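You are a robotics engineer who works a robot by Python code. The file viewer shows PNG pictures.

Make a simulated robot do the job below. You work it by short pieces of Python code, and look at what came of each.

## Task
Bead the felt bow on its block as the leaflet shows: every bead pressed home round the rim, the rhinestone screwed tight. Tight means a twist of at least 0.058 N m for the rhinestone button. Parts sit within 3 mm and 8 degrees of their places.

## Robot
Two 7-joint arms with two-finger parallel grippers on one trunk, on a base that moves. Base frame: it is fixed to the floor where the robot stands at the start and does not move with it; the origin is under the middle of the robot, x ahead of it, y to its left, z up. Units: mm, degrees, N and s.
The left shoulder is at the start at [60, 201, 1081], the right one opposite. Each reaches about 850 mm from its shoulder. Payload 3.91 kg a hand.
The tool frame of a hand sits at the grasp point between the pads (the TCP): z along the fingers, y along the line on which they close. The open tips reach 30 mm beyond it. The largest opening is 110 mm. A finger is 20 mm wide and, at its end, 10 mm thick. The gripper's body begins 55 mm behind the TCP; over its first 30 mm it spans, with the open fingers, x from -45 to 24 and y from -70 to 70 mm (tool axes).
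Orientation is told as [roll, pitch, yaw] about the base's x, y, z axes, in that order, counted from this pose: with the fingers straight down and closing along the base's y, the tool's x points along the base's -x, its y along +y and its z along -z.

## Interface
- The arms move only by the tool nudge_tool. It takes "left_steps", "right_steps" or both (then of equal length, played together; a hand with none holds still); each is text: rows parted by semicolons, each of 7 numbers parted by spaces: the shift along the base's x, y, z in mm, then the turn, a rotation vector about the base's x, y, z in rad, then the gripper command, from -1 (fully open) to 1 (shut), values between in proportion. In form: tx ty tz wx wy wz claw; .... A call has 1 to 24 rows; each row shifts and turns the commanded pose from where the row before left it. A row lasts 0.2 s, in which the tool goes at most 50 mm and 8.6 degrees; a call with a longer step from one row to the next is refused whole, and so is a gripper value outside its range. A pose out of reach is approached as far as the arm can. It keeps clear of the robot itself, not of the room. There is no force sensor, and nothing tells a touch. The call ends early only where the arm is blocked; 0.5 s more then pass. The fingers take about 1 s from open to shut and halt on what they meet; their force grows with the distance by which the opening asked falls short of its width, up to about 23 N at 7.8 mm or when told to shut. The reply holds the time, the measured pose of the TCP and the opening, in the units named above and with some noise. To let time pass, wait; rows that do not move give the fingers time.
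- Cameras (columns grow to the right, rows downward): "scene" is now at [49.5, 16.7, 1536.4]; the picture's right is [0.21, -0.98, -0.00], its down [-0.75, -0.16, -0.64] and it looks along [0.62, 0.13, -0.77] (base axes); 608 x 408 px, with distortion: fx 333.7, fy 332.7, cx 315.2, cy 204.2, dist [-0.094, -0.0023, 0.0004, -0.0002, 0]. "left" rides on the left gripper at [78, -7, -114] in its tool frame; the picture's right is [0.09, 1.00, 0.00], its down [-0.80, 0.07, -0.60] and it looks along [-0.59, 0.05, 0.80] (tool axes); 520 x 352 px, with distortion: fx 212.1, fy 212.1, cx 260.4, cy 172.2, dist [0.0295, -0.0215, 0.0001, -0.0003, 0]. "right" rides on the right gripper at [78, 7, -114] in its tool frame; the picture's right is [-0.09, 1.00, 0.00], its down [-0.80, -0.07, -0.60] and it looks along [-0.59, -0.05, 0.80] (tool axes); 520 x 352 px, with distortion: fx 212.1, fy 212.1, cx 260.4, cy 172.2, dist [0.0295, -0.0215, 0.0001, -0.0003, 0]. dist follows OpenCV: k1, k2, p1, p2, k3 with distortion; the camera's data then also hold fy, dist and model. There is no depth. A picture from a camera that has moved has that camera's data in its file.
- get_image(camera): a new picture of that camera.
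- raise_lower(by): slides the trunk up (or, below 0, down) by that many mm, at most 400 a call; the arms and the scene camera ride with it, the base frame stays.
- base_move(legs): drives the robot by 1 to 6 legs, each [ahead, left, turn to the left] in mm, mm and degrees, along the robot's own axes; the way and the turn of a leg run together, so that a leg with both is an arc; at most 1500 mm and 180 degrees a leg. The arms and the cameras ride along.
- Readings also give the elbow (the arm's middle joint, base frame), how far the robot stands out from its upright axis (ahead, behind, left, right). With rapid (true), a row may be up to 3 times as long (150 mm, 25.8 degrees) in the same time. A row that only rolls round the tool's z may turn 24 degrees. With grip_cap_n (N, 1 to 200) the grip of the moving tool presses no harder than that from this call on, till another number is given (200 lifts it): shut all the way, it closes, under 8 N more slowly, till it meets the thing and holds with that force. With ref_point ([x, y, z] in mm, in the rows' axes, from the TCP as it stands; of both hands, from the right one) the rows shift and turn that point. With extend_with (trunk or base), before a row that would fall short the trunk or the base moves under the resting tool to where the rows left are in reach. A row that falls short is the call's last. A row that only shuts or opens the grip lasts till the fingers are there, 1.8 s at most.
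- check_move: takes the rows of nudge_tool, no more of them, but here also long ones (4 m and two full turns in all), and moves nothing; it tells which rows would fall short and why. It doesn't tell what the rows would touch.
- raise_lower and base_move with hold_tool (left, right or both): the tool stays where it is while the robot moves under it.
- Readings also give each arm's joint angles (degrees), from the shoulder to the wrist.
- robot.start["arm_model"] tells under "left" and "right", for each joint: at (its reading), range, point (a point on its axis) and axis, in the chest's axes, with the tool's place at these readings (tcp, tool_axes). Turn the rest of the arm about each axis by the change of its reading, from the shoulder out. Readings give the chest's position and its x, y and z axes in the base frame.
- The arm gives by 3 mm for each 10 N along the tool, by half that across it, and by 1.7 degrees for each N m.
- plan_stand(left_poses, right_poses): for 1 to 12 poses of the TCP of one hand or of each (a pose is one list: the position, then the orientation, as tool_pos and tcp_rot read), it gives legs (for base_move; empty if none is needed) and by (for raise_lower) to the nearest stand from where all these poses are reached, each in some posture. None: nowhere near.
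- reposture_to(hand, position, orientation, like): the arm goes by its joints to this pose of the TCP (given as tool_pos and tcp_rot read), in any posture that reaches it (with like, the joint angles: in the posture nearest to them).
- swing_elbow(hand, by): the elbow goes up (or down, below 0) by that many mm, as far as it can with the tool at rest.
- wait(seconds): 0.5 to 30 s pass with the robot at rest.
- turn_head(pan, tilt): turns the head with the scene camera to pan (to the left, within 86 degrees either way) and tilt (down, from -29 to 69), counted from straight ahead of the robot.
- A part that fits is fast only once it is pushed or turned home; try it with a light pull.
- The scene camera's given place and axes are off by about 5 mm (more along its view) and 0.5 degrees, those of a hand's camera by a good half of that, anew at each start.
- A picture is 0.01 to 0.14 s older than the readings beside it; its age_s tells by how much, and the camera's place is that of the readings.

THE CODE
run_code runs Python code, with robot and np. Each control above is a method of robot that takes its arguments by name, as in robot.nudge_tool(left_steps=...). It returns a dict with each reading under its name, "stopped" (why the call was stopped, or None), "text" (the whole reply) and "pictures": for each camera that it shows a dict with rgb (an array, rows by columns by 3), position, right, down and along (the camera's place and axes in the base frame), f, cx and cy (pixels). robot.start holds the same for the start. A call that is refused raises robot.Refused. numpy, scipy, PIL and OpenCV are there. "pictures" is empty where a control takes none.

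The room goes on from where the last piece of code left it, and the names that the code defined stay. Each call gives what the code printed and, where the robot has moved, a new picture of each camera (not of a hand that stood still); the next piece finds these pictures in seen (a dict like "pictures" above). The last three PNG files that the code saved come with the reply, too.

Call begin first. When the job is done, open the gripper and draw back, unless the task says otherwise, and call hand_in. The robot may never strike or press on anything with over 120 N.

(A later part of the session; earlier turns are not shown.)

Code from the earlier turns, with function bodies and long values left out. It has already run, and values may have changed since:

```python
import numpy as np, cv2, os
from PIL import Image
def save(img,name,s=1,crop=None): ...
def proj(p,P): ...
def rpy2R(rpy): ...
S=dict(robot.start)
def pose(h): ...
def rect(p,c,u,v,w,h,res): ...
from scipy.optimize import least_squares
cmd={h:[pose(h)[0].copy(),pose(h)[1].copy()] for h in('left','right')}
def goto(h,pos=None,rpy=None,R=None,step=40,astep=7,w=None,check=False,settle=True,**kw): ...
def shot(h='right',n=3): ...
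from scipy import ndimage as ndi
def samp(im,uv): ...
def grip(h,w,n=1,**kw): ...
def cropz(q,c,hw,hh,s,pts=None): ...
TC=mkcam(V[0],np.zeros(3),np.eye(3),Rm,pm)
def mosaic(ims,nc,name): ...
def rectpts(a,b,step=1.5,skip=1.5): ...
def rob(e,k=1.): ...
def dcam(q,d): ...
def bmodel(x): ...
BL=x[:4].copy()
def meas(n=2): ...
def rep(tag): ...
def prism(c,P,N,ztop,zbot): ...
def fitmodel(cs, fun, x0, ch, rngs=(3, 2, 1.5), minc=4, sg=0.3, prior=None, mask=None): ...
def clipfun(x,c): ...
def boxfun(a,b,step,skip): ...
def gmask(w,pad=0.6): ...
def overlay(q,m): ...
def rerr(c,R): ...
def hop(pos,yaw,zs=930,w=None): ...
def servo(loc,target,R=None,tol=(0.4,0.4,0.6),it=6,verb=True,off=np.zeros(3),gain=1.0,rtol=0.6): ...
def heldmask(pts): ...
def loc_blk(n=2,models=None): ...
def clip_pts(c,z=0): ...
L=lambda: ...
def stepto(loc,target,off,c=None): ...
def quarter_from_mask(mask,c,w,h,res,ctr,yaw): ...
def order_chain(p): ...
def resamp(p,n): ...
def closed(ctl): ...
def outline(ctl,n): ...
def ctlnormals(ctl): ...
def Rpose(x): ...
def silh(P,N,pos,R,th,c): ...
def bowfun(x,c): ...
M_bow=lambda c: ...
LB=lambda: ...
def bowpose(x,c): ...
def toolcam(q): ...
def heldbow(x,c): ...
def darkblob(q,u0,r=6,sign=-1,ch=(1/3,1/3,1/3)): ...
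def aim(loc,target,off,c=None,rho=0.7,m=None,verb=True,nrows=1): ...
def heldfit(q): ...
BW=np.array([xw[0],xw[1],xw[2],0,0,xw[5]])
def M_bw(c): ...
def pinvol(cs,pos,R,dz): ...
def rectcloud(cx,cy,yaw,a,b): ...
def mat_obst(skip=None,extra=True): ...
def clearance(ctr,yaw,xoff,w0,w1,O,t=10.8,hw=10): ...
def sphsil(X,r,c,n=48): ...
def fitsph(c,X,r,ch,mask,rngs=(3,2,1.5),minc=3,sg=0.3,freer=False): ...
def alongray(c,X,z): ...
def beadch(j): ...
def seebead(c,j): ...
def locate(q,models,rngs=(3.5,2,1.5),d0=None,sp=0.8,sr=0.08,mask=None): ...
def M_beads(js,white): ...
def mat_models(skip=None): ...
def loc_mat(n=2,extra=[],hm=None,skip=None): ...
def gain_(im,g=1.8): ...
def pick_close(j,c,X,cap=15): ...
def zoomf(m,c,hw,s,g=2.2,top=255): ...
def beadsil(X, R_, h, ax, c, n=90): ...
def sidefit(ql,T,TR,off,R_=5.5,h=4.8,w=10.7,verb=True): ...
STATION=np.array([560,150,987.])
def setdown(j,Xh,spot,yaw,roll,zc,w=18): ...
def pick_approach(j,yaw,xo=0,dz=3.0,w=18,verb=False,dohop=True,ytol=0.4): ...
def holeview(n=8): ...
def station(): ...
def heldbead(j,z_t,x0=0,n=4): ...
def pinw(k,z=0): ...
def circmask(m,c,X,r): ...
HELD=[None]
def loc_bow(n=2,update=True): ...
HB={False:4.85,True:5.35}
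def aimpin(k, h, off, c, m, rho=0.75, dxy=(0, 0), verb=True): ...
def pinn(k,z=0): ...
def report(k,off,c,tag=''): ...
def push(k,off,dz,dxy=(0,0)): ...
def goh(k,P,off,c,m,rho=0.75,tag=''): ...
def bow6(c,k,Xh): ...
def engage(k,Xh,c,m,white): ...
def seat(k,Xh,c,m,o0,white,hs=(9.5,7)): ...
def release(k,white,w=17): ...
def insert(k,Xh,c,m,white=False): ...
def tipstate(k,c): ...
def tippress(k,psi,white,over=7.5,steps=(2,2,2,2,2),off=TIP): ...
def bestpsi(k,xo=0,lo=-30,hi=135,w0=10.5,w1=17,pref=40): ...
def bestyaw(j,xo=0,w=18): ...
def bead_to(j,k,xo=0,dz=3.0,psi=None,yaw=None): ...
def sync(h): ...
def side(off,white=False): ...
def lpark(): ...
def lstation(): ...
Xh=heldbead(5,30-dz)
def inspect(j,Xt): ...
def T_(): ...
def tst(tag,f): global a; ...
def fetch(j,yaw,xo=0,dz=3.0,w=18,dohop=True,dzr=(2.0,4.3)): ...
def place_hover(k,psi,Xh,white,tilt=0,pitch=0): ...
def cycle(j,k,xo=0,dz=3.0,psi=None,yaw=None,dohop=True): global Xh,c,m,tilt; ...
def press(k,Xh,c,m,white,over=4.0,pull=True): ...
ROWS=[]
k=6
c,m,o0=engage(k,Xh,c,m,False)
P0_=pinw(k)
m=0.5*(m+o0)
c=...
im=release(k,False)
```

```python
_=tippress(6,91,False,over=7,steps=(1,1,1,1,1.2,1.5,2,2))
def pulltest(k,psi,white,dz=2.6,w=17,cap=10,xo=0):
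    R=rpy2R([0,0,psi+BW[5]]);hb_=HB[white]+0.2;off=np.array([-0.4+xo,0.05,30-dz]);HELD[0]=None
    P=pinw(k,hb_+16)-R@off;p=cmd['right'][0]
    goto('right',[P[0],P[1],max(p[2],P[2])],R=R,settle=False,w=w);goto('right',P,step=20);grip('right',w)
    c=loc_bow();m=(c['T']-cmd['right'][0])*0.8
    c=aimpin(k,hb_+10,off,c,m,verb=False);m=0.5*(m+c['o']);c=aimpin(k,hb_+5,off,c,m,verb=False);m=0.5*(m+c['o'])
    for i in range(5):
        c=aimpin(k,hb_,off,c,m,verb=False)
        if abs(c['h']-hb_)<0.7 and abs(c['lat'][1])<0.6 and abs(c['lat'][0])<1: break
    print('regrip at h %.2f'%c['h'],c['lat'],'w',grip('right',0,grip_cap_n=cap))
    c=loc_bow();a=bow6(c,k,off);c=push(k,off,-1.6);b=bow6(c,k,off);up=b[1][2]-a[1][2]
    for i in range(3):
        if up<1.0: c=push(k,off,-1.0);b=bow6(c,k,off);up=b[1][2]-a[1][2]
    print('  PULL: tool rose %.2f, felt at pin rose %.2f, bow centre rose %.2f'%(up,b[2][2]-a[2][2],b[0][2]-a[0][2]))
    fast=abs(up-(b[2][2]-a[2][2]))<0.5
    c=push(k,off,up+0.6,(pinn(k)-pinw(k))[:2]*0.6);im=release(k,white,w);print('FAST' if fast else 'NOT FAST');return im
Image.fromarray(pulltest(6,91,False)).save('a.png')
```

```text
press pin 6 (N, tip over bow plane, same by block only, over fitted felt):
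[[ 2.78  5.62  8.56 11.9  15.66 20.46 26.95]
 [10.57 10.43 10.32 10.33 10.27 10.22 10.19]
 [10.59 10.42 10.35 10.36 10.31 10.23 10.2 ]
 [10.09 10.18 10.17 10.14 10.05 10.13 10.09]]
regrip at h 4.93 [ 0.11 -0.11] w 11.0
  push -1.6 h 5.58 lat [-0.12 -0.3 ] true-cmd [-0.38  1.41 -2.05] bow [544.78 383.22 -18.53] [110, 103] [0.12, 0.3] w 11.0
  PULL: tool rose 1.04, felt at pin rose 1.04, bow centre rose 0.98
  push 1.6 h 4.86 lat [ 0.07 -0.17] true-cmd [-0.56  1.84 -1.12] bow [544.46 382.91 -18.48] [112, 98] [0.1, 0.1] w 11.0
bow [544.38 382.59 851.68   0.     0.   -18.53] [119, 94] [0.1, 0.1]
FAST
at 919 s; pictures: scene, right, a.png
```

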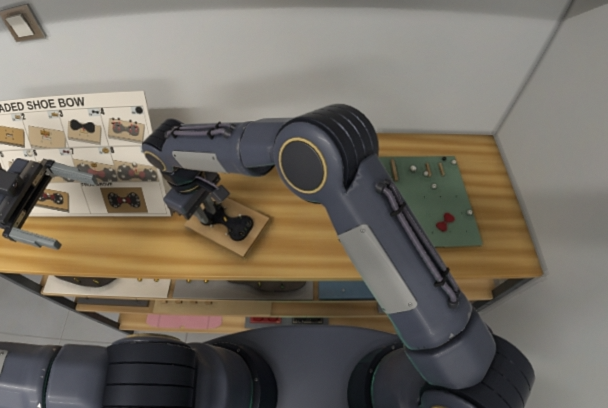

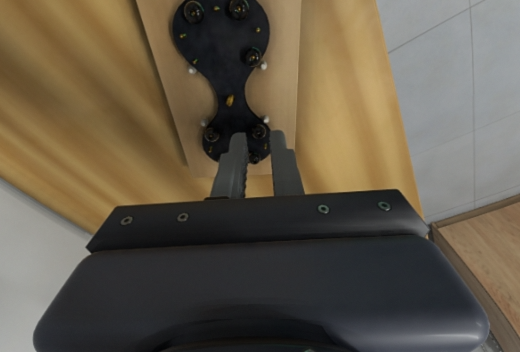

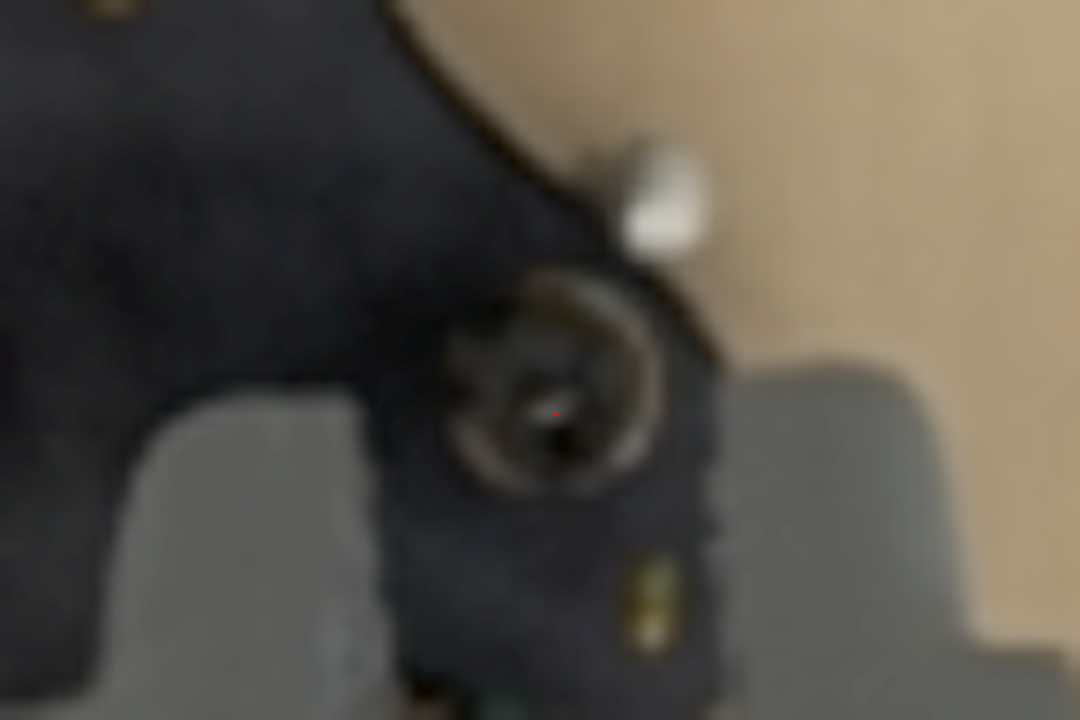

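```python
def slide_on(k,Xh,c,m,white,hs=(9.5,7.3),w=17):
    c,m,o0=engage(k,Xh,c,m,white);P0_=pinw(k);m=0.5*(m+o0)
    for h in hs:
        c=goh(k,P0_+[0,0,h],Xh,c,m,0.5,'down %.1f'%h)
    return c,m
def cycle(j,k,xo=0,dz=3.0,psi=None,yaw=None,dohop=True):
    global Xh,c,m,tilt
    if yaw is None: cl,yaw=bestyaw(j,xo);print('== bead',j,'pick yaw',yaw,'clear %.1f'%cl)
    if psi is None: cl,psi=bestpsi(k,xo);print('   pin',k,'psi',psi,'clear %.1f'%cl)
    Xt,ims=fetch(j,yaw,xo,dz);Xh,tilt,im2=inspect(j,Xt);ROWS.append(np.hstack(ims+im2));Image.fromarray(np.vstack(ROWS[-2:])).save('b.png')
    assert abs(tilt)<10 and 25<Xh[2]<28.8,'tilted'
    c,m=place_hover(k,psi,Xh,j>=8,tilt)
    if abs(tilt)<3.5 and Xh[2]>26.3: im=insert(k,Xh,c,m,j>=8)
    else:
        c,m=slide_on(k,Xh,c,m,j>=8);assert c['h']<9;release(k,j>=8);tippress(k,psi,j>=8,over=6.5);im=pulltest(k,psi,j>=8)
    Image.fromarray(im).save('a.png')
ROWS=[];cycle(3,7)
```

```text
== bead 3 pick yaw 104 clear 4.2
   pin 7 psi 91 clear 3.9
bead seen - stored [-0.05 -0.07  0.  ] 72 0.11 rot [ 0.32 -0.2   0.34] [100, 51, 80] [0.29, 0.19, 0.25]
   bead in tool - wanted [0.43 0.17 0.47] 72 0.05 tries 1 seen-stored [0.04 0.14 0.  ]
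  closed: w 10.8 bead was at [ 0.03  0.22 27.47] its old place now [ 0.24  0.21 27.58]
side: tilt 0.1, centre over tips 2.06 [-5.12 -5.  ] [ -2.5   -3.     0.05   5.57   4.84   0.6  130.91  10.61] rms 5.1 el 0.7 w 10.8
held bead [-0.59  0.01 27.94] 42 0.01 w 10.8
before grip [ 0.24  0.21 27.58]
rot [-0.23 -0.2   0.21]
  h want 15.5 got 15.46 lat [-0.7  -0.64] true-cmd [ 0.56 -1.94 -0.14] bow [544.25 382.15 -18.71] [98, 103] [0.1, 0.1] w 10.8
  h want 14.5 got 14.33 lat [0.47 0.93] true-cmd [ 1.12 -0.83 -0.3 ] bow [544.24 382.18 -18.67] [100, 103] [0.1, 0.1] w 10.8
  h want 15.7 got 14.42 lat [0.52 0.92] true-cmd [ 1.59  0.   -1.54] bow [544.23 382.17 -18.66] [101, 103] [0.11, 0.1] w 10.8
  h want 14.5 got 14.65 lat [-0.35 -0.3 ] true-cmd [ 1.12 -0.51 -1.12] bow [544.24 382.17 -18.68] [102, 103] [0.1, 0.1] w 10.8
  enter h 12.79 lat [ 0.47 -0.19] true-cmd [ 1.72 -0.78 -0.43] bow [544.33 382.11 -18.64] [99, 102] [0.1, 0.1] w 10.8
  down 9.5 h 9.97 lat [-0.09 -0.2 ] true-cmd [ 1.75 -1.03 -0.23] bow [544.59 381.93 -18.34] [98, 101] [0.1, 0.1] w 10.8
  down 7.0 h 7.14 lat [-0.   -0.04] true-cmd [ 2.66 -1.15 -0.45] bow [545.09 381.69 -17.75] [98, 99] [0.1, 0.1] w 10.8
  down 4.8 h 5.49 lat [-0.3   0.03] true-cmd [ 2.15 -1.46 -0.07] bow [544.88 381.53 -18.52] [99, 99] [0.1, 0.1] w 10.8
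  push 2.2 h 5.41 lat [-0.25  0.05] true-cmd [ 2.07 -1.49  2.05] bow [544.82 381.51 -18.66] [98, 99] [0.1, 0.11] w 10.5
  push 1.2 h 5.21 lat [-0.23  0.07] true-cmd [ 2.03 -1.44  3.05] bow [544.79 381.52 -18.62] [97, 99] [0.1, 0.11] w 10.5
  pressed about 13 N; bead over felt 4.69
  push -5.4 h 5.85 lat [-0.18 -0.05] true-cmd [ 0.78 -0.81 -1.72] bow [543.84 382.37 -19.32] [96, 101] [0.1, 0.19] w 10.5
  push -1.0 h 6.22 lat [-0.08 -0.16] true-cmd [ 0.98 -0.95 -2.36] bow [543.92 382.32 -19.29] [96, 101] [0.12, 0.18] w 10.5
  PULL: bead rose 1.33, felt at pin rose 1.23, bow centre rose 0.90
  push 2.1 h 5.39 lat [-0.16  0.01] true-cmd [ 1.27 -1.68 -1.05] bow [544.62 381.36 -18.92] [96, 99] [0.1, 0.11] w 10.5
FAST
bow [544.65 381.18 851.68   0.     0.   -18.68] [110, 108] [0.1, 0.1]
at 970 s; pictures: scene, right, b.png, a.png
```

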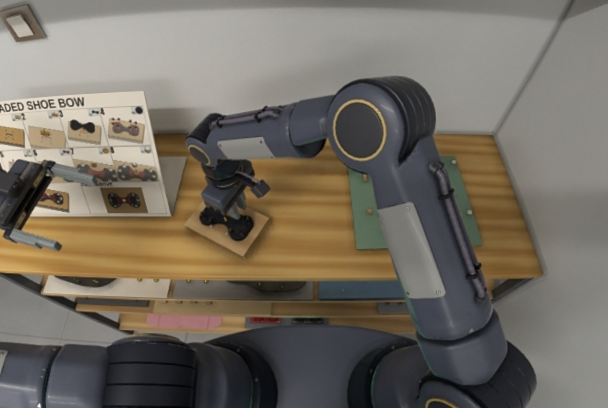

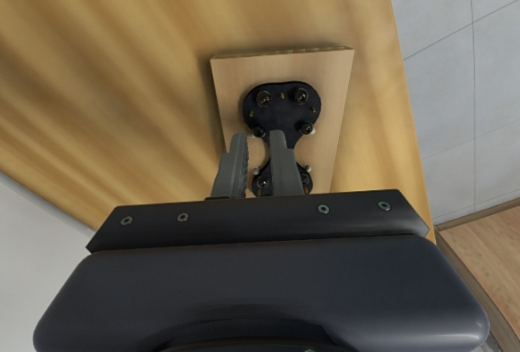

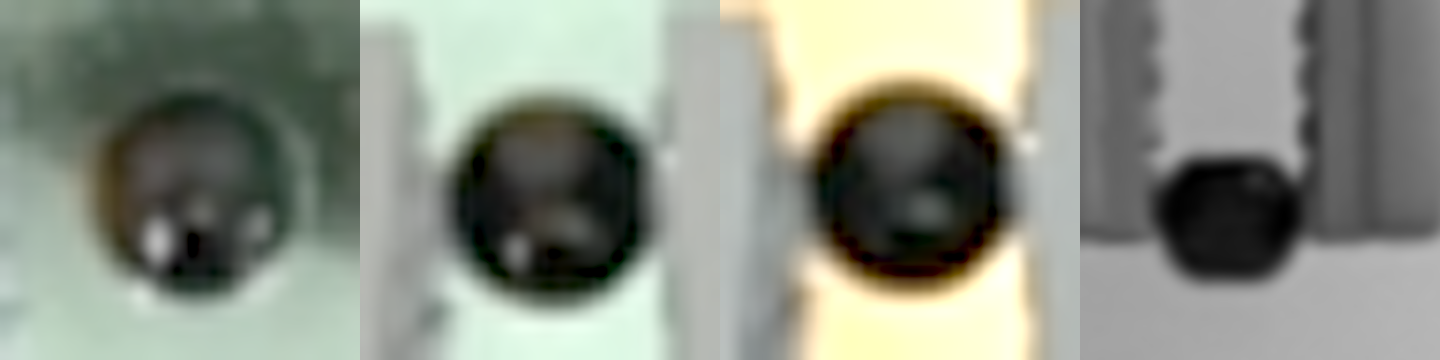

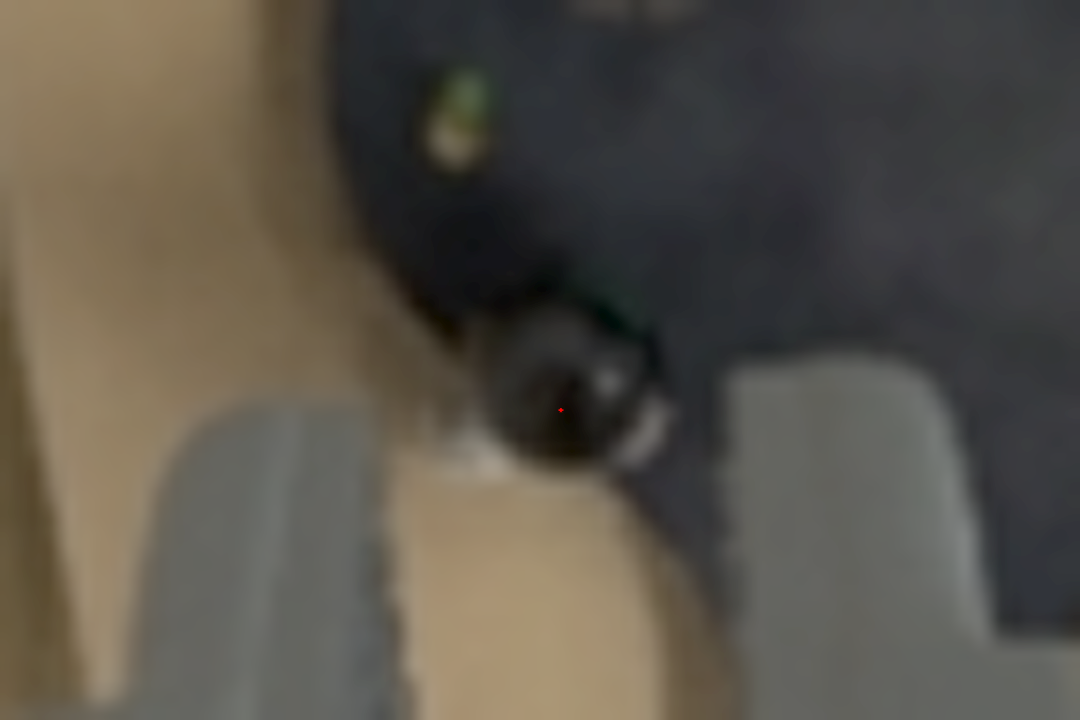

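```python
for kk in(7,11,13,0,2): _=tippress(kk,10,False,over=6.5,steps=(2,2.5,2.5,2))
goto('right',[BL[0]+5,BL[1],925],rpy=[0,0,-10],w=60);c=loc_bow(n=5);print(BW)
Image.fromarray(gain_(rect(c,BW[:3]+[0,0,5],-Rpose(BW)[:,1],Rpose(BW)[:,0],150,90,8),1.6)).save('a.png')
```

```text
press pin 7 (N, tip over bow plane, same by block only, over fitted felt):
[[ 5.93 13.97 21.99]
 [10.5  10.43 10.36]
 [10.61 10.51 10.45]
 [10.61 10.66 10.64]]
press pin 11 (N, tip over bow plane, same by block only, over fitted felt):
[[ 5.43 14.61 21.72]
 [ 9.97 10.25  9.91]
 [10.11 10.39 10.11]
 [10.78 10.86 10.87]]
press pin 13 (N, tip over bow plane, same by block only, over fitted felt):
[[ 5.9  13.8  21.67]
 [10.42 10.31 10.2 ]
 [10.58 10.48 10.41]
 [10.17 10.17 10.13]]
press pin 0 (N, tip over bow plane, same by block only, over fitted felt):
[[ 5.95 14.09 22.13]
 [10.48 10.45 10.39]
 [10.56 10.51 10.45]
 [10.72 10.73 10.7 ]]
press pin 2 (N, tip over bow plane, same by block only, over fitted felt):
[[ 4.79 11.94 19.93 25.95]
 [10.35 10.02  9.94  9.77]
 [10.59 10.3  10.42 10.28]
 [10.71 10.86 10.7  10.7 ]]
[545.44 383.4  851.68   0.     0.   -19.4 ]
at 1018 s; pictures: scene, right, a.png
```

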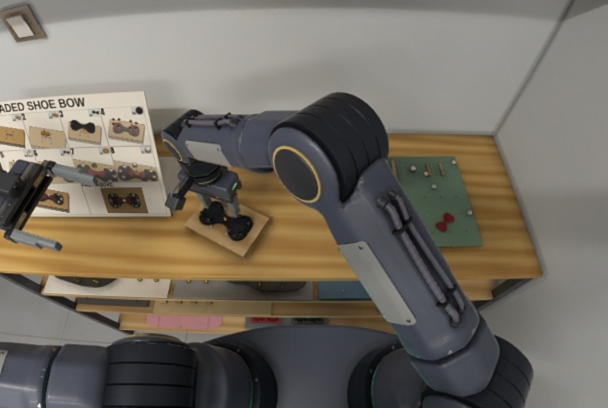

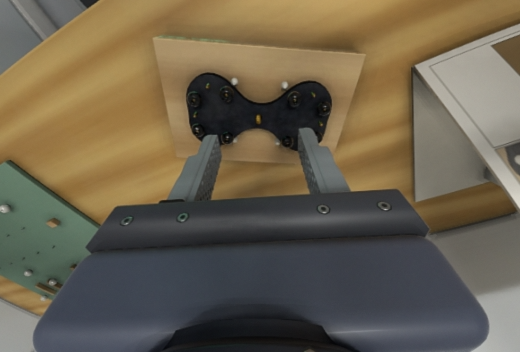

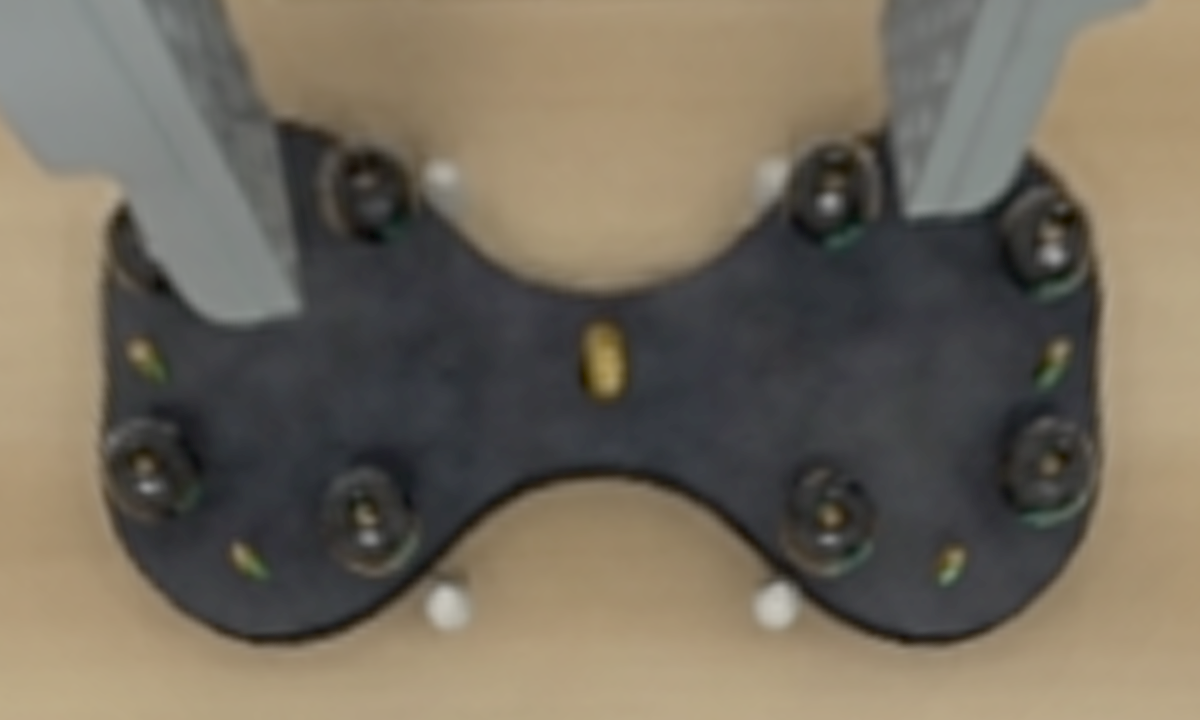

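```python
Xt,ims=fetch(13,26,0,2.6,w=19,dzr=(1.8,3.6))
lstation();goto('right',STATION,rpy=[0,0,90])
ql=shot('left',6);Tr,TRr=pose('right')
def sideimg(ql,T,TR,off):
    X=T+TR@off;P,N,Tn,e1,e2=sphsil(X,1,ql);d=np.cross(e1,e2);up=-TR[:,2]-d*(-TR[:,2]@d);up/=np.linalg.norm(up);ey=np.cross(d,up);ey*=np.sign(ey@TR[:,1])
    t=np.arange(-14,14.01,1/8);G=X+t[None,:,None]*ey-t[:,None,None]*up
    return samp(ql['rgb'],proj(ql,G.reshape(-1,3)).reshape(len(t),len(t),2))
I=sideimg(ql,Tr,TRr,Xt);h2=holeview(6)
mosaic(ims+[zoomf(h2,proj(TC,Xt),12,15,1,230),cv2.resize(np.clip(I*1.3,0,255).astype(np.uint8),(360,360))],4,'a.png')
```

```text
bead seen - stored [0.54 0.12 0.  ] 68 0.07 rot [-0.06 -0.02  0.22] [133, 2, 44] [0.19, 0.3, 0.23]
   bead in tool - wanted [ 0.17 -0.06 -0.26] 72 0.08 tries 5 seen-stored [0.83 0.   0.  ]
  closed: w 10.6 bead was at [-0.23 -0.01 27.14] its old place now [ 0.02  0.12 27.58]
at 1044 s; pictures: scene, right, left, a.png
```

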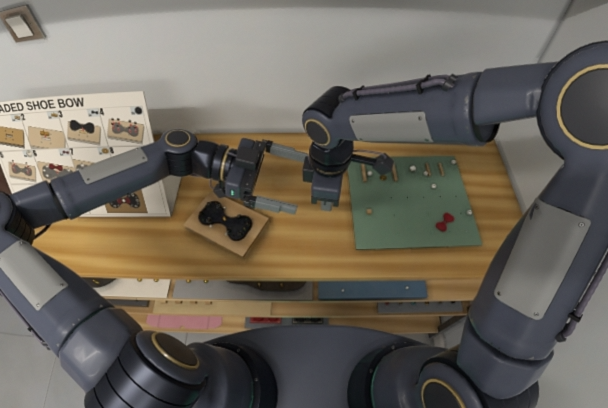

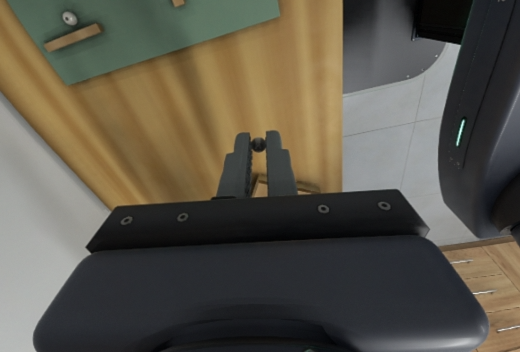

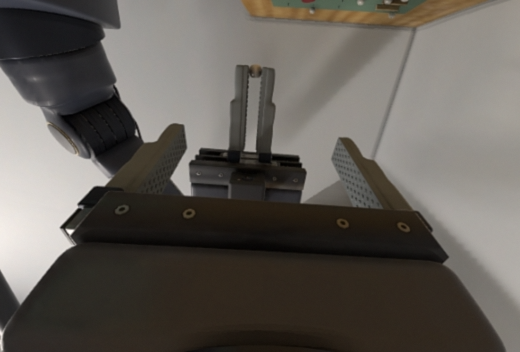

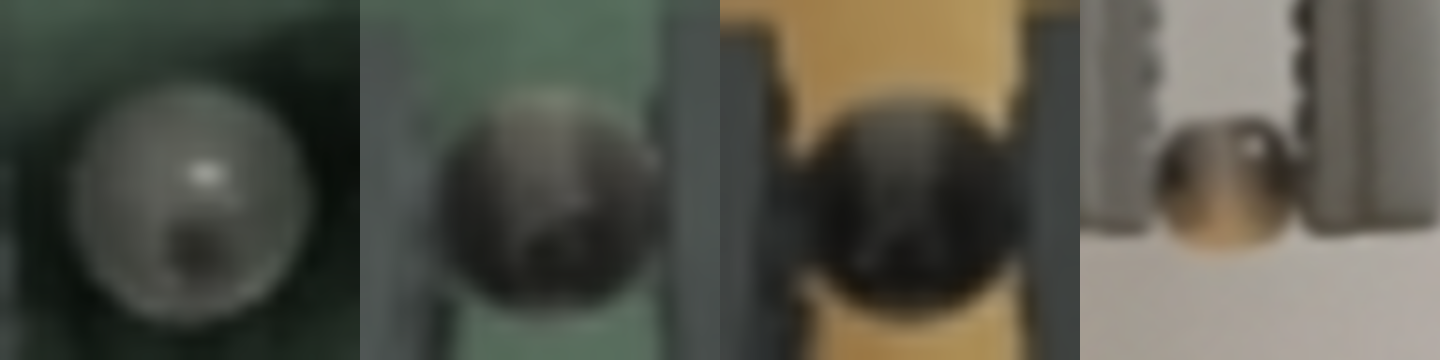

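```python
def sidefit(ql,T,TR,off,R_=5.65,h=4.93,w=10.7,white=False):
    Irgb=sideimg(ql,T,TR,off);I=Irgb[...,2]*1.6-Irgb[...,0]*0.6 if white else Irgb.mean(2)
    X=T+TR@off;d=X-ql['position'];d/=np.linalg.norm(d)
    res=8;t=np.arange(-14,14.01,1/res);yy,zz=np.meshgrid(t,-t);k=(np.hypot(yy,zz)<4.8).astype(np.float32);k=k[70:-70,70:-70];k/=k.sum()
    sc=cv2.filter2D(I.astype(np.float32),-1,k);sc[np.hypot(yy,zz)>5.5]=999
    if white:
        pr=I[(t>-11)&(t<-7.5)].mean(0);pr=np.clip(pr-(pr.max()+pr.min())/2,0,None)*(np.abs(t)<9);y0=(pr*t).sum()/pr.sum();sc[np.abs(yy-y0)>0.6]=999
    i,j=np.unravel_index(sc.argmin(),sc.shape);c0=np.array([t[j],-t[i]])
    def model(x):
        y=yy-x[0];z=zz-x[1];a=np.radians(x[2]);s=np.maximum(np.hypot(y,z)-x[3],np.abs(y*np.sin(a)+z*np.cos(a))-x[4])
        m=np.clip(0.5-s*res,0,1);m=ndi.gaussian_filter(m,abs(x[5])*res);return x[6]*(1-m)+(x[7]+x[8]*z+x[9]*(y*y-6)+x[10]*z*(y*y-6))*m
    y=yy-c0[0];z=zz-c0[1];rr=np.hypot(y,z)
    sel=(rr>3.6)&(rr<7.5)&((np.abs(y)<w/2-1.2)|(z<-4.3))
    best=None
    for a0 in(-15,0,15):
        o=least_squares(lambda x:np.r_[(model(x)-I)[sel]/5,(x[3]-R_)/0.01,(x[4]-h)/0.01,(x[0]-c0[0])/0.05],[*c0,a0,R_,h,0.55,np.percentile(I[sel],90),np.percentile(I[sel],10),0,0,0])
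        if best is None or o.cost<best.cost: best=o
    return best.x,np.sqrt(2*best.cost/sel.sum())*5,I,model(best.x),Irgb,np.degrees(np.arcsin(-TR[:,2]@d))
def side(off,white=False):
    ql=shot('left',6);Tr,TRr=pose('right')
    x,e,I,M_,Irgb,el=sidefit(ql,Tr,TRr,np.array(off,float),w=S['right_width'],white=white)
    t=np.arange(-14,14.01,1/8);zt=[]
    for sg in(-1,1):
        cols=(sg*(t-x[0])>7.2)&(sg*(t-x[0])<10.5)
        if cols.sum()<3: continue
        pr=I[:,cols].mean(1);g=ndi.gaussian_filter1d(pr,3,order=1);rows=(-t<x[1]+1)&(-t>x[1]-7);g[~rows]=-9;zt.append(-t[g.argmax()])
    dz=x[1]-np.mean(zt)
    print('side: tilt %.1f, centre over tips %.2f'%(x[2],dz),np.array(zt),x[:8],'rms %.1f el %.1f'%(e,el),'w',S['right_width'])
    global SIDE;SIDE=(I,M_)
    return cv2.resize(np.clip(Irgb*1.3,0,255).astype(np.uint8),(360,360)),x,dz
def heldbead(j,z_t,x0=0,n=4):
    q=shot(n=n);tc=toolcam(q)
    Xh,nn,e=fitsph(tc,np.array([x0,0.05,z_t]),5.6 if j<8 else 5.7,(0.5,0.5,0) if j<8 else (1,0,-0.7),gmask(q['w']+1.0),rngs=(2,1.5,1.5));Xh=alongray(tc,Xh,z_t)
    print('held bead',Xh,nn,e,'w',q['w']);return Xh
im,x,dz=side(Xt,True);Xh=heldbead(13,30-dz);tilt=x[2]
save(np.dstack([np.clip(np.hstack(SIDE)*1.5,0,255).astype(np.uint8)]*3),'a.png',2)
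Image.fromarray(gain_(cropz(shot(n=5),(258,143),14,12,25,pts=proj(TC,sphsil(Xh,5.7,TC,24)[0])),1.5)).save('b.png')
```

```text
side: tilt -11.3, centre over tips 4.11 [-4.5  -4.38] [ -2.53  -0.32 -11.25   5.68   5.05   0.72 113.03  38.97] rms 4.8 el -0.3 w 10.6
held bead [ 0.21  0.03 25.89] 40 0.01 w 10.6
at 1044 s; pictures: a.png, b.png
```

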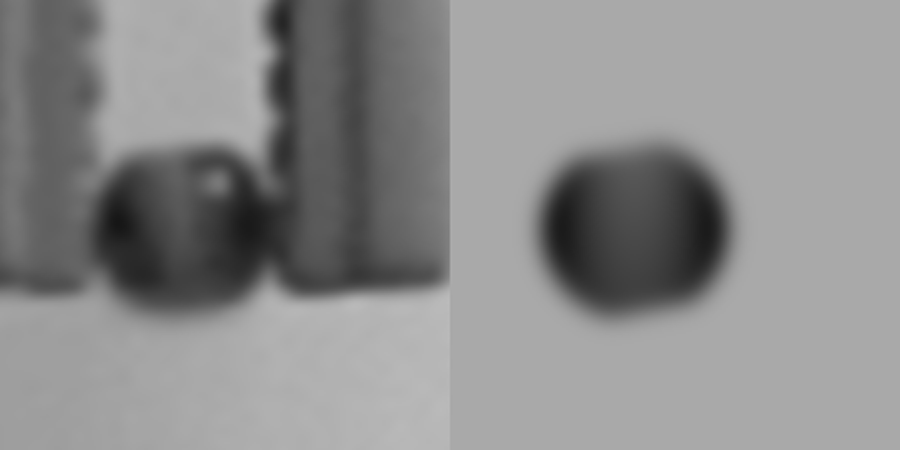

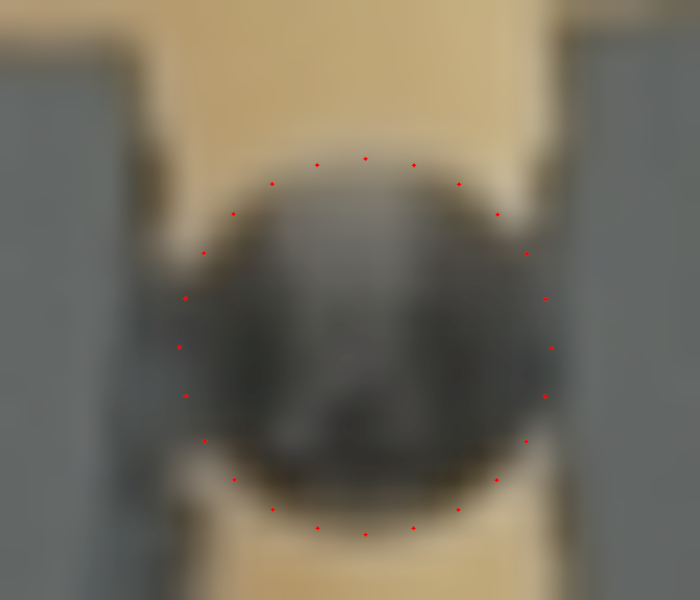

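```python
def holetilt(Xh,n=8,h=None):
    h=holeview(n) if h is None else h;g=h.mean(2).astype(np.float32);u=proj(TC,Xh+[0,0,-4.7]);t=np.arange(-6,6.01,.1)
    U=np.stack(np.meshgrid(u[0]+t,u[1]+t),-1);P=np.log(samp(g,U).clip(3));Lg=ndi.gaussian_laplace(P,12);xx,yy=np.meshgrid(t,t)
    Lg[np.hypot(xx,yy)>2.2]=-9;i,j=np.unravel_index(Lg.argmax(),Lg.shape);d=np.array([t[j],t[i]]);uh=u+d
    J=np.c_[proj(TC,Xh+[0,1,-4.7])-u,proj(TC,Xh+[1,0,-4.7])-u];e=np.linalg.solve(J,d)
    return np.degrees(e/4.7),uh,h
tl,uh,h_=holetilt(Xh);print('roll, pitch from hole',tl)
tilt=-3.5;HB[True]=5.0
goto('right',[570,80,987]);lpark()
k=10;c,m=place_hover(k,0,Xh,True,tilt)
hA=holeview(6);print(holetilt(Xh,h=hA)[0])
c,m,o0=engage(k,Xh,c,m,True)
P0_=pinw(k);m=0.5*(m+o0);c=goh(k,P0_+[0,0,11.2],Xh,c,m,0.7,'part')
hB=holeview(4);print(grip('right',15));c=report(k,Xh,loc_bow());hC=holeview(4)
mosaic([zoomf(h,(259,143),16,15,1.5,200) for h in(hA,hB,hC)],3,'a.png')
```

```text
roll, pitch from hole [ -4.3  -17.39]
rot [-0.02 -0.19 -0.05]
[-10.97  10.32]
  h want 15.6 got 15.44 lat [ 0.14 -0.11] true-cmd [-0.61 -0.85 -0.58] bow [545.32 383.48 -19.41] [127, 152] [0.09, 0.1] w 10.6
  h want 14.6 got 14.68 lat [ 0.07 -0.22] true-cmd [-0.55 -1.11 -0.43] bow [545.33 383.48 -19.42] [128, 150] [0.1, 0.1] w 10.6
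  h want 15.8 got 15.90 lat [-0.02 -0.31] true-cmd [-0.63 -1.42 -0.31] bow [545.31 383.49 -19.42] [127, 149] [0.1, 0.1] w 10.6
  h want 14.6 got 14.80 lat [-0.07 -0.02] true-cmd [-0.67 -1.38 -0.11] bow [545.32 383.49 -19.42] [125, 148] [0.1, 0.1] w 10.6
  h want 15.8 got 15.36 lat [-0.21  0.81] true-cmd [-0.9  -0.55 -0.59] bow [545.3  383.48 -19.41] [123, 149] [0.1, 0.1] w 10.6
  enter h 12.67 lat [-0.47  0.63] true-cmd [-1.36 -0.01 -0.19] bow [545.27 383.47 -19.4 ] [124, 149] [0.1, 0.1] w 10.6
  part h 11.07 lat [0.18 0.44] true-cmd [-0.96  0.21 -0.4 ] bow [545.24 383.51 -19.32] [125, 152] [0.1, 0.1] w 10.6
14.6
   h 11.30 lat [0.08 0.41] true-cmd [-0.97  0.15 -0.17] bow [545.23 383.48 -19.23] [128, 152] [0.1, 0.11] w 14.6
at 1066 s; pictures: scene, right, left, a.png
```

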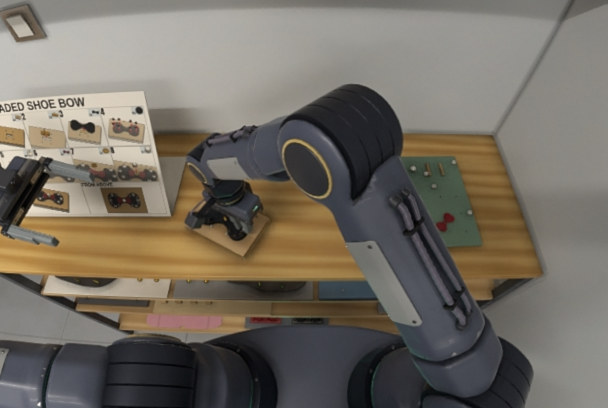

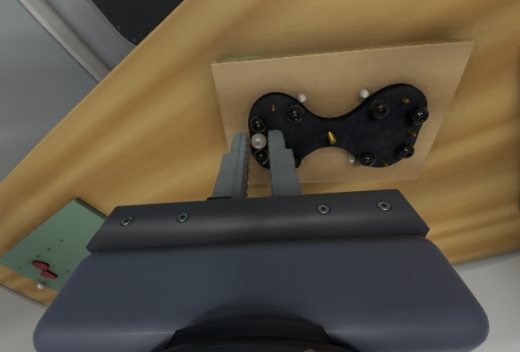

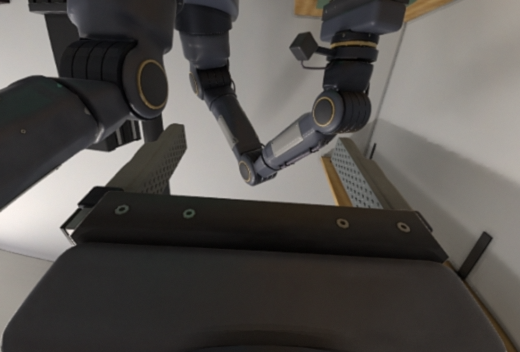

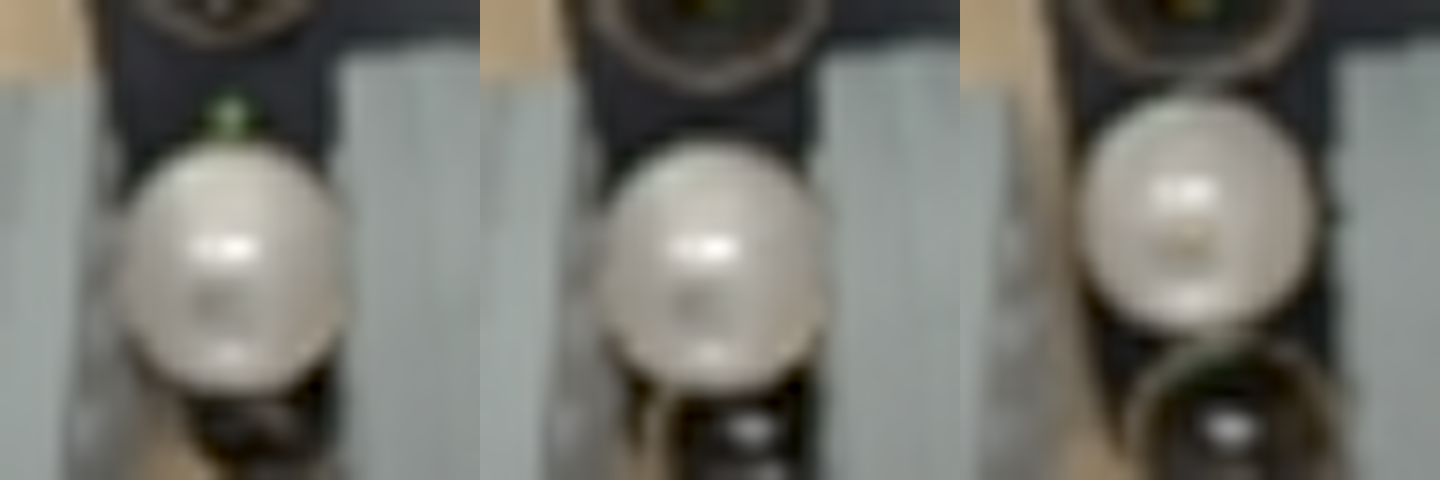

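```python
release(k,True,w=15);_=tippress(k,0,True,over=7,steps=(1.2,1.2,1.5,2,2,2))
Image.fromarray(pulltest(k,0,True,dz=2.0,w=17)).save('a.png')
```

```text
bow [545.34 383.54 851.68   0.     0.   -19.25] [131, 152] [0.1, 0.11]
press pin 10 (N, tip over bow plane, same by block only, over fitted felt):
[[ 2.18  4.98  9.18 15.33 22.23 27.98]
 [10.67 10.31 10.09  9.95 10.04  9.78]
 [10.72 10.33 10.21 10.09 10.22 10.  ]
 [11.2  11.03 11.08 11.05 10.92 10.87]]
regrip at h 5.39 [-0.63 -0.17] w 10.6
  push -1.6 h 6.50 lat [0.37 0.08] true-cmd [-0.32 -0.79 -0.65] bow [545.69 382.96 -20.1 ] [125, 147] [0.09, 0.18] w 10.6
  PULL: tool rose 1.13, felt at pin rose 1.13, bow centre rose 0.67
  push 1.7 h 5.30 lat [ 0.71 -0.16] true-cmd [-0.31 -0.86 -0.11] bow [545.25 382.57 -19.98] [127, 147] [0.1, 0.12] w 10.6
bow [545.24 382.48 851.68   0.     0.   -19.87] [130, 149] [0.1, 0.1]
FAST
at 1095 s; pictures: scene, right, a.png
```

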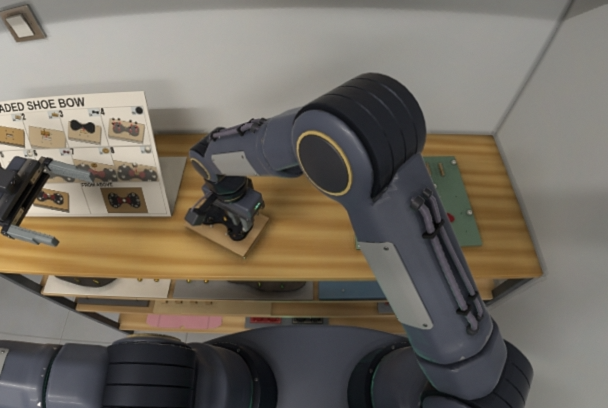

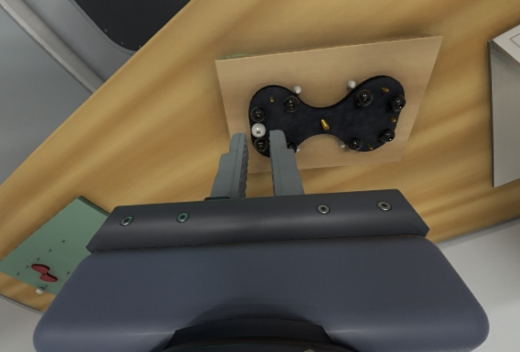

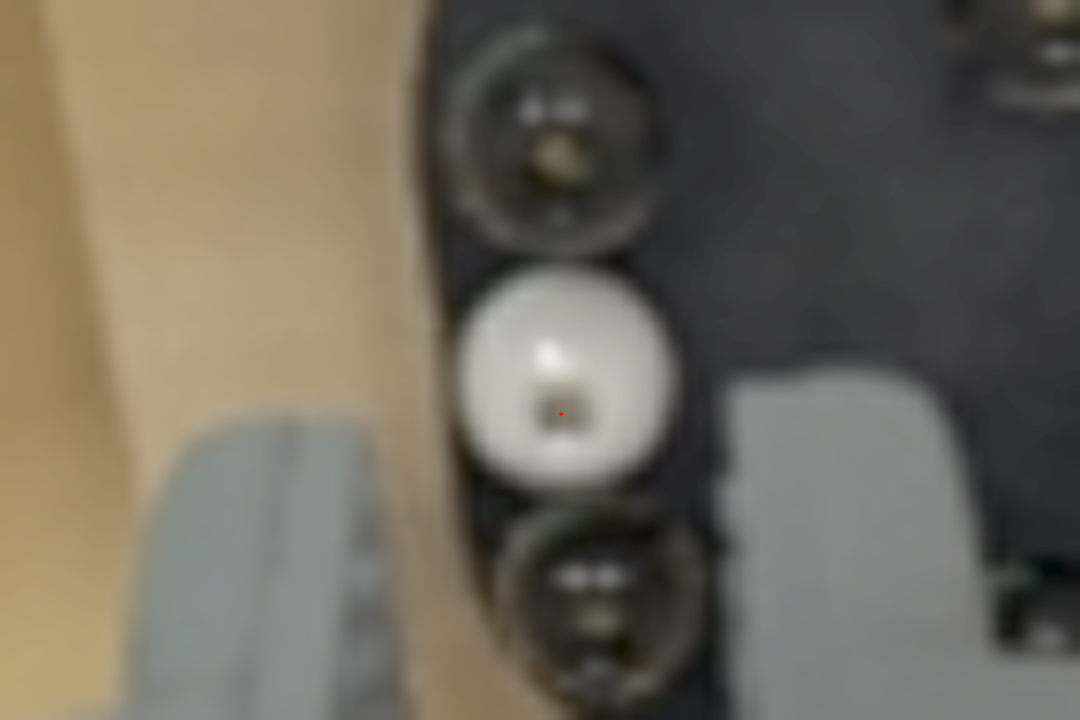

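```python
def toptilt(Irgb,x):
    I=Irgb.mean(2);t=np.arange(-14,14.01,1/8);ys=np.arange(-3.5,3.51,0.25);E=[]
    for y in ys:
        pr=ndi.map_coordinates(I,[(14-(x[1]+np.arange(2,8,.05)))*8,np.full(120,(x[0]+y+14)*8)],order=1);g=ndi.gaussian_filter1d(pr,4,order=1);E.append(2+.05*g.argmax())
    E=np.array(E)
    def mod(p):
        yy=np.arange(-5,5.01,.25);a=np.radians(p[0]);z=np.minimum(np.sqrt(np.clip(5.65**2-(yy-p[2])**2,0,None)),(4.95-(yy-p[2])*np.sin(a))/np.cos(a));return ndi.gaussian_filter1d(z,2)[6:-6]+p[1]
    o=least_squares(lambda p:np.r_[(mod(p)-E)/0.1,p[2]/0.1],[0,0,0.]);return o.x
def inspect(j,Xt):
    lstation();goto('right',STATION,rpy=[0,0,90])
    im,x,dz=side(Xt,j>=8);tl=x[2]
    ql=shot('left',6);tt=toptilt(sideimg(ql,*pose('right'),Xt),x);print('  top-edge tilt',tt)
    Xh=heldbead(j,30-dz,Xt[0]);print('before grip',Xt)
    ht,uh,h_=holetilt(Xh);print('  hole roll/pitch',ht)
    if j>=8: tl=float(np.median([x[2],tt[0],ht[0]]))
    h2=zoomf(h_,proj(TC,Xh),12,15,1.8 if j<8 else 1.5,110 if j<8 else 140)
    goto('right',[570,80,987]);lpark()
    return Xh,tl,[h2,im]
def getwhite(j,xo=0,dz=2.0,yaw=None,dohop=True):
    global Xh,tilt
    if yaw is None: cl,yaw=bestyaw(j,xo);print('== bead',j,'pick yaw',yaw,'clear %.1f'%cl)
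    Xt,ims=fetch(j,yaw,xo,dz,w=18,dzr=(1.3,2.8),dohop=dohop);Xh,tilt,im2=inspect(j,Xt);mosaic([gain_(i,1.4) for i in ims]+im2,4,'b.png');print('RESULT',Xh,'tilt',tilt)
getwhite(12)
```

```text
== bead 12 pick yaw 62 clear 4.4
bead seen - stored [-0.41  0.41  0.  ] 72 0.07 rot [ 0.35 -0.19  0.29] [128] [0.11]
   bead in tool - wanted [-0.23 -0.04  0.55] 72 0.11 tries 3 seen-stored [-0.41  0.54  0.  ]
  closed: w 10.8 bead was at [-0.63  0.01 28.55] its old place now [-0.65  0.11 28.92]
  closed: w 11.1 bead was at [-1.13 -0.22 28.33] its old place now [-0.95  0.07 28.49]
side: tilt -0.5, centre over tips 1.61 [-3.12 -3.  ] [ -0.65  -1.46  -0.48   5.74   5.14   0.61 109.07  63.84] rms 7.1 el -0.9 w 11.1
  top-edge tilt [8.42 0.33 0.18]
held bead [-1.72 -0.01 28.39] 41 0.08 w 11.1
before grip [-0.95  0.07 28.49]
  hole roll/pitch [  7.3  -12.35]
RESULT [-1.72 -0.01 28.39] tilt 7.301806397744317
at 1125 s; pictures: scene, right, left, b.png
```

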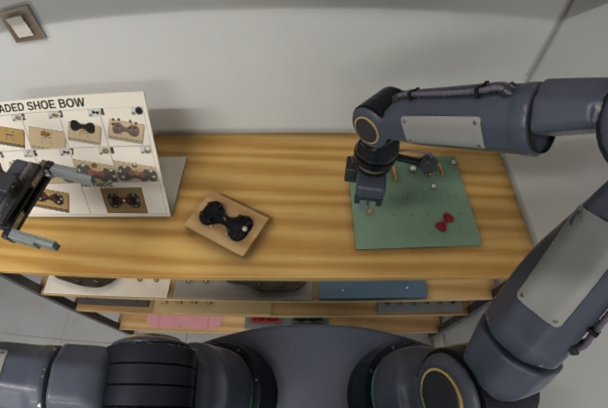

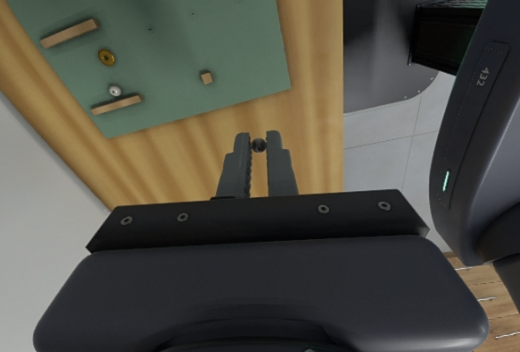

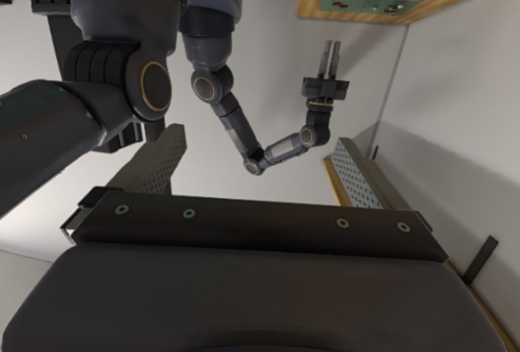

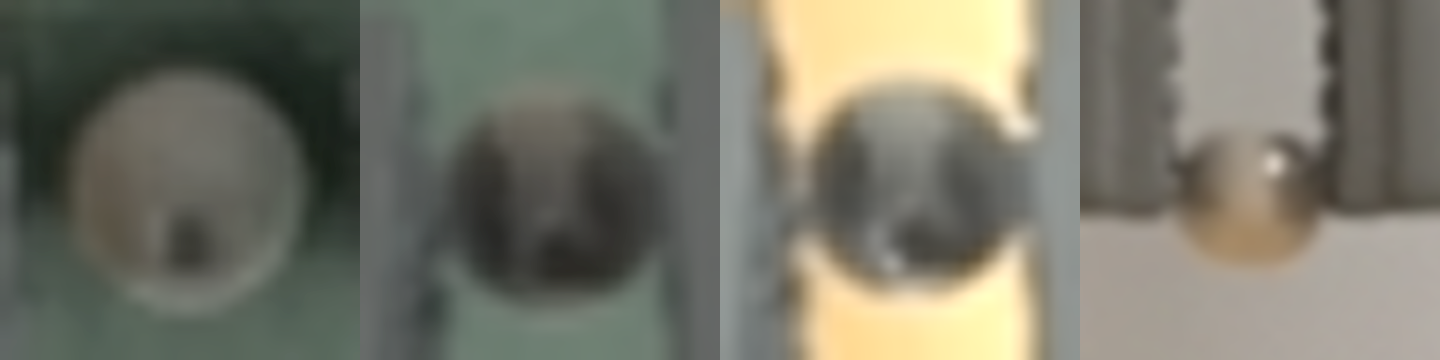

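```python
PSI={1:103,5:77,8:77,12:103,3:0}
def putwhite(k,tilt,hend=11.0):
    global c,m
    psi=PSI[k];c,m=place_hover(k,psi,Xh,True,tilt);hA=holeview(3)
    c,m,o0=engage(k,Xh,c,m,True)
    P0_=pinw(k);m=0.5*(m+o0);c=goh(k,P0_+[0,0,hend],Xh,c,m,0.7,'part')
    if c['h']>hend+0.6 and c['o'][2]-m[2]<1.2: c=push(k,Xh,1.0)
    hB=holeview(3);assert c['h']<12.2 and np.linalg.norm(c['lat'])<1.1
    grip('right',15);c=report(k,Xh,loc_bow());hC=holeview(3)
    X,n,e=fitsph(c,pinw(k,6.5),5.7,(-.5,0,-.5),gmask(c['w']))
    hh=min(np.arange(3,14,.1),key=lambda h:np.linalg.norm(proj(c,pinw(k,h))-proj(c,X)));print('bead now about %.1f over the felt, off by'%hh,proj(c,pinw(k,hh))-proj(c,X),n,e)
    mosaic([zoomf(h,(259,143),16,15,1.5,200) for h in(hA,hB,hC)],3,'b.png')
    assert hh<8
    release(k,True,w=15);tippress(k,10,True,over=7,steps=(1.5,2,2.5,2.5,2))
    c=loc_bow(n=3);Image.fromarray(gain_(cropz(c,proj(c,pinw(k,5)),45,30,12),1.5)).save('a.png')
putwhite(8,4)
```

```text
rot [ 0.16 -0.11 -0.04]
  h want 15.6 got 16.26 lat [0.87 0.45] true-cmd [-1.35  0.82  1.92] bow [545.3  382.48 -20.04] [86, 100] [0.09, 0.1] w 11.1
  h want 14.6 got 14.36 lat [ 0.89 -0.53] true-cmd [-0.7   0.35  1.59] bow [545.25 382.47 -20.04] [89, 98] [0.1, 0.1] w 11.1
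  enter h 11.78 lat [-0.22  0.5 ] true-cmd [-1.07  1.49  1.07] bow [545.05 383.05 -19.84] [86, 97] [0.1, 0.1] w 11.1
  part h 11.56 lat [-0.23  0.46] true-cmd [-1.27  1.65  1.77] bow [544.99 383.09 -19.75] [84, 97] [0.1, 0.1] w 11.1
Traceback (most recent call last):
  File "code90", line 17, in <module>
    putwhite(8,4)
    ~~~~~~~~^^^^^
  File "code90", line 9, in putwhite
    hB=holeview(3);assert c['h']<12.2 and np.linalg.norm(c['lat'])<1.1
                          ^^^^^^^^^^^^^^^^^^^^^^^^^^^^^^^^^^^^^^^^^^^^
AssertionError
at 1137 s; pictures: scene, right
```

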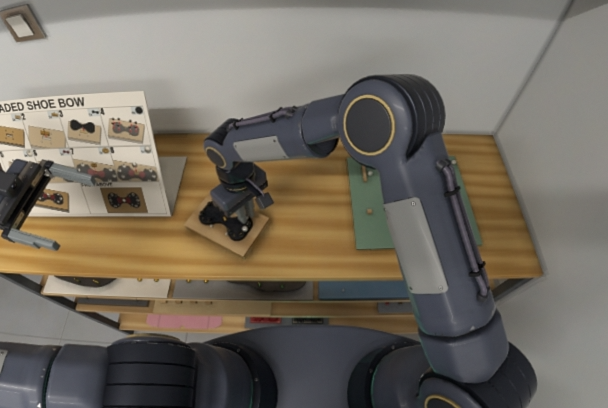

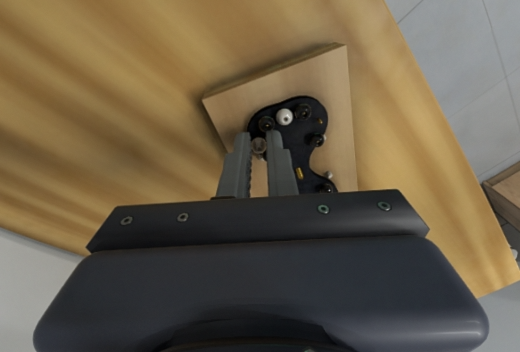

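```python
def _lat(c,el): return (c['TR'].T@np.r_[el[:2],0])[:2]
def report(k,off,c,tag=''):
    el=c['T']+c['TR']@off-pinw(k,0);c['h']=el[2];c['lat']=_lat(c,el);c['o']=c['T']-cmd['right'][0]
    print(' ',tag,'h %.2f'%el[2],'lat',el[:2],'true-cmd',c['o'],'bow',BW[[0,1,5]],c['n'],c['res'],'w',c['w']);return c
def aimpin(k,h,off,c,m,rho=0.75,dxy=(0,0),verb=True):
    c=aim(loc_bow,pinw(k,h)+[dxy[0],dxy[1],0],off,c,m=m,rho=rho,verb=False)
    el=c['T']+c['TR']@off-pinw(k,0);c['h']=el[2];c['lat']=_lat(c,el);c['o']=c['T']-cmd['right'][0]
    if verb: print('  h want %.1f got %.2f'%(h,el[2]),'lat',el[:2],'true-cmd',c['o'])
    return c
def finishwhite(k,ims=[]):
    global c
    hB=holeview(3);assert c['h']<12.2 and np.linalg.norm(c['lat'])<1.1
    grip('right',15);c=report(k,Xh,loc_bow());hC=holeview(3)
    X,n,e=fitsph(c,pinw(k,6.5),5.7,(-.5,0,-.5),gmask(c['w']))
    hh=min(np.arange(3,14,.1),key=lambda h:np.linalg.norm(proj(c,pinw(k,h))-proj(c,X)));print('bead now about %.1f over the felt, off by'%hh,proj(c,pinw(k,hh))-proj(c,X),n,e)
    mosaic([zoomf(h,(259,143),16,15,1.5,200) for h in ims+[hB,hC]],3,'b.png')
    assert hh<8
    release(k,True,w=15);tippress(k,10,True,over=7,steps=(1.5,2,2.5,2.5,2))
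    c=loc_bow(n=3);Image.fromarray(gain_(cropz(c,proj(c,pinw(k,5)),45,30,12),1.5)).save('a.png')
def putwhite(k,tilt,hend=11.0):
    global c,m
    psi=PSI[k];c,m=place_hover(k,psi,Xh,True,tilt);hA=holeview(3)
    c,m,o0=engage(k,Xh,c,m,True)
    P0_=pinw(k);m=0.5*(m+o0);c=goh(k,P0_+[0,0,hend],Xh,c,m,0.7,'part')
    if c['h']>hend+0.4 and c['o'][2]-m[2]<1.2: c=push(k,Xh,1.0)
    finishwhite(k,[hA])
k=8;c=push(k,Xh,1.0);finishwhite(k)
```

```text
push 1.0 h 11.63 lat [-0.33  0.46] true-cmd [-1.8   1.55  2.84] bow [544.82 383.01 -19.92] [84, 97] [0.1, 0.1] w 11.1
   h 11.65 lat [ 0.68 -0.04] true-cmd [-0.83  1.04  2.87] bow [544.79 382.93 -19.99] [82, 97] [0.1, 0.1] w 14.7
bead now about 5.1 over the felt, off by [-0.07 -0.01] 66 0.21
bow [544.76 382.85 851.68   0.     0.   -19.89] [97, 111] [0.1, 0.1]
press pin 8 (N, tip over bow plane, same by block only, over fitted felt):
[[ 2.95  8.52 17.   24.9 ]
 [10.57 10.25 10.32 10.22]
 [10.74 10.41 10.53 10.49]
 [10.88 10.74 10.88 10.72]]
at 1154 s; pictures: scene, right, b.png, a.png
```

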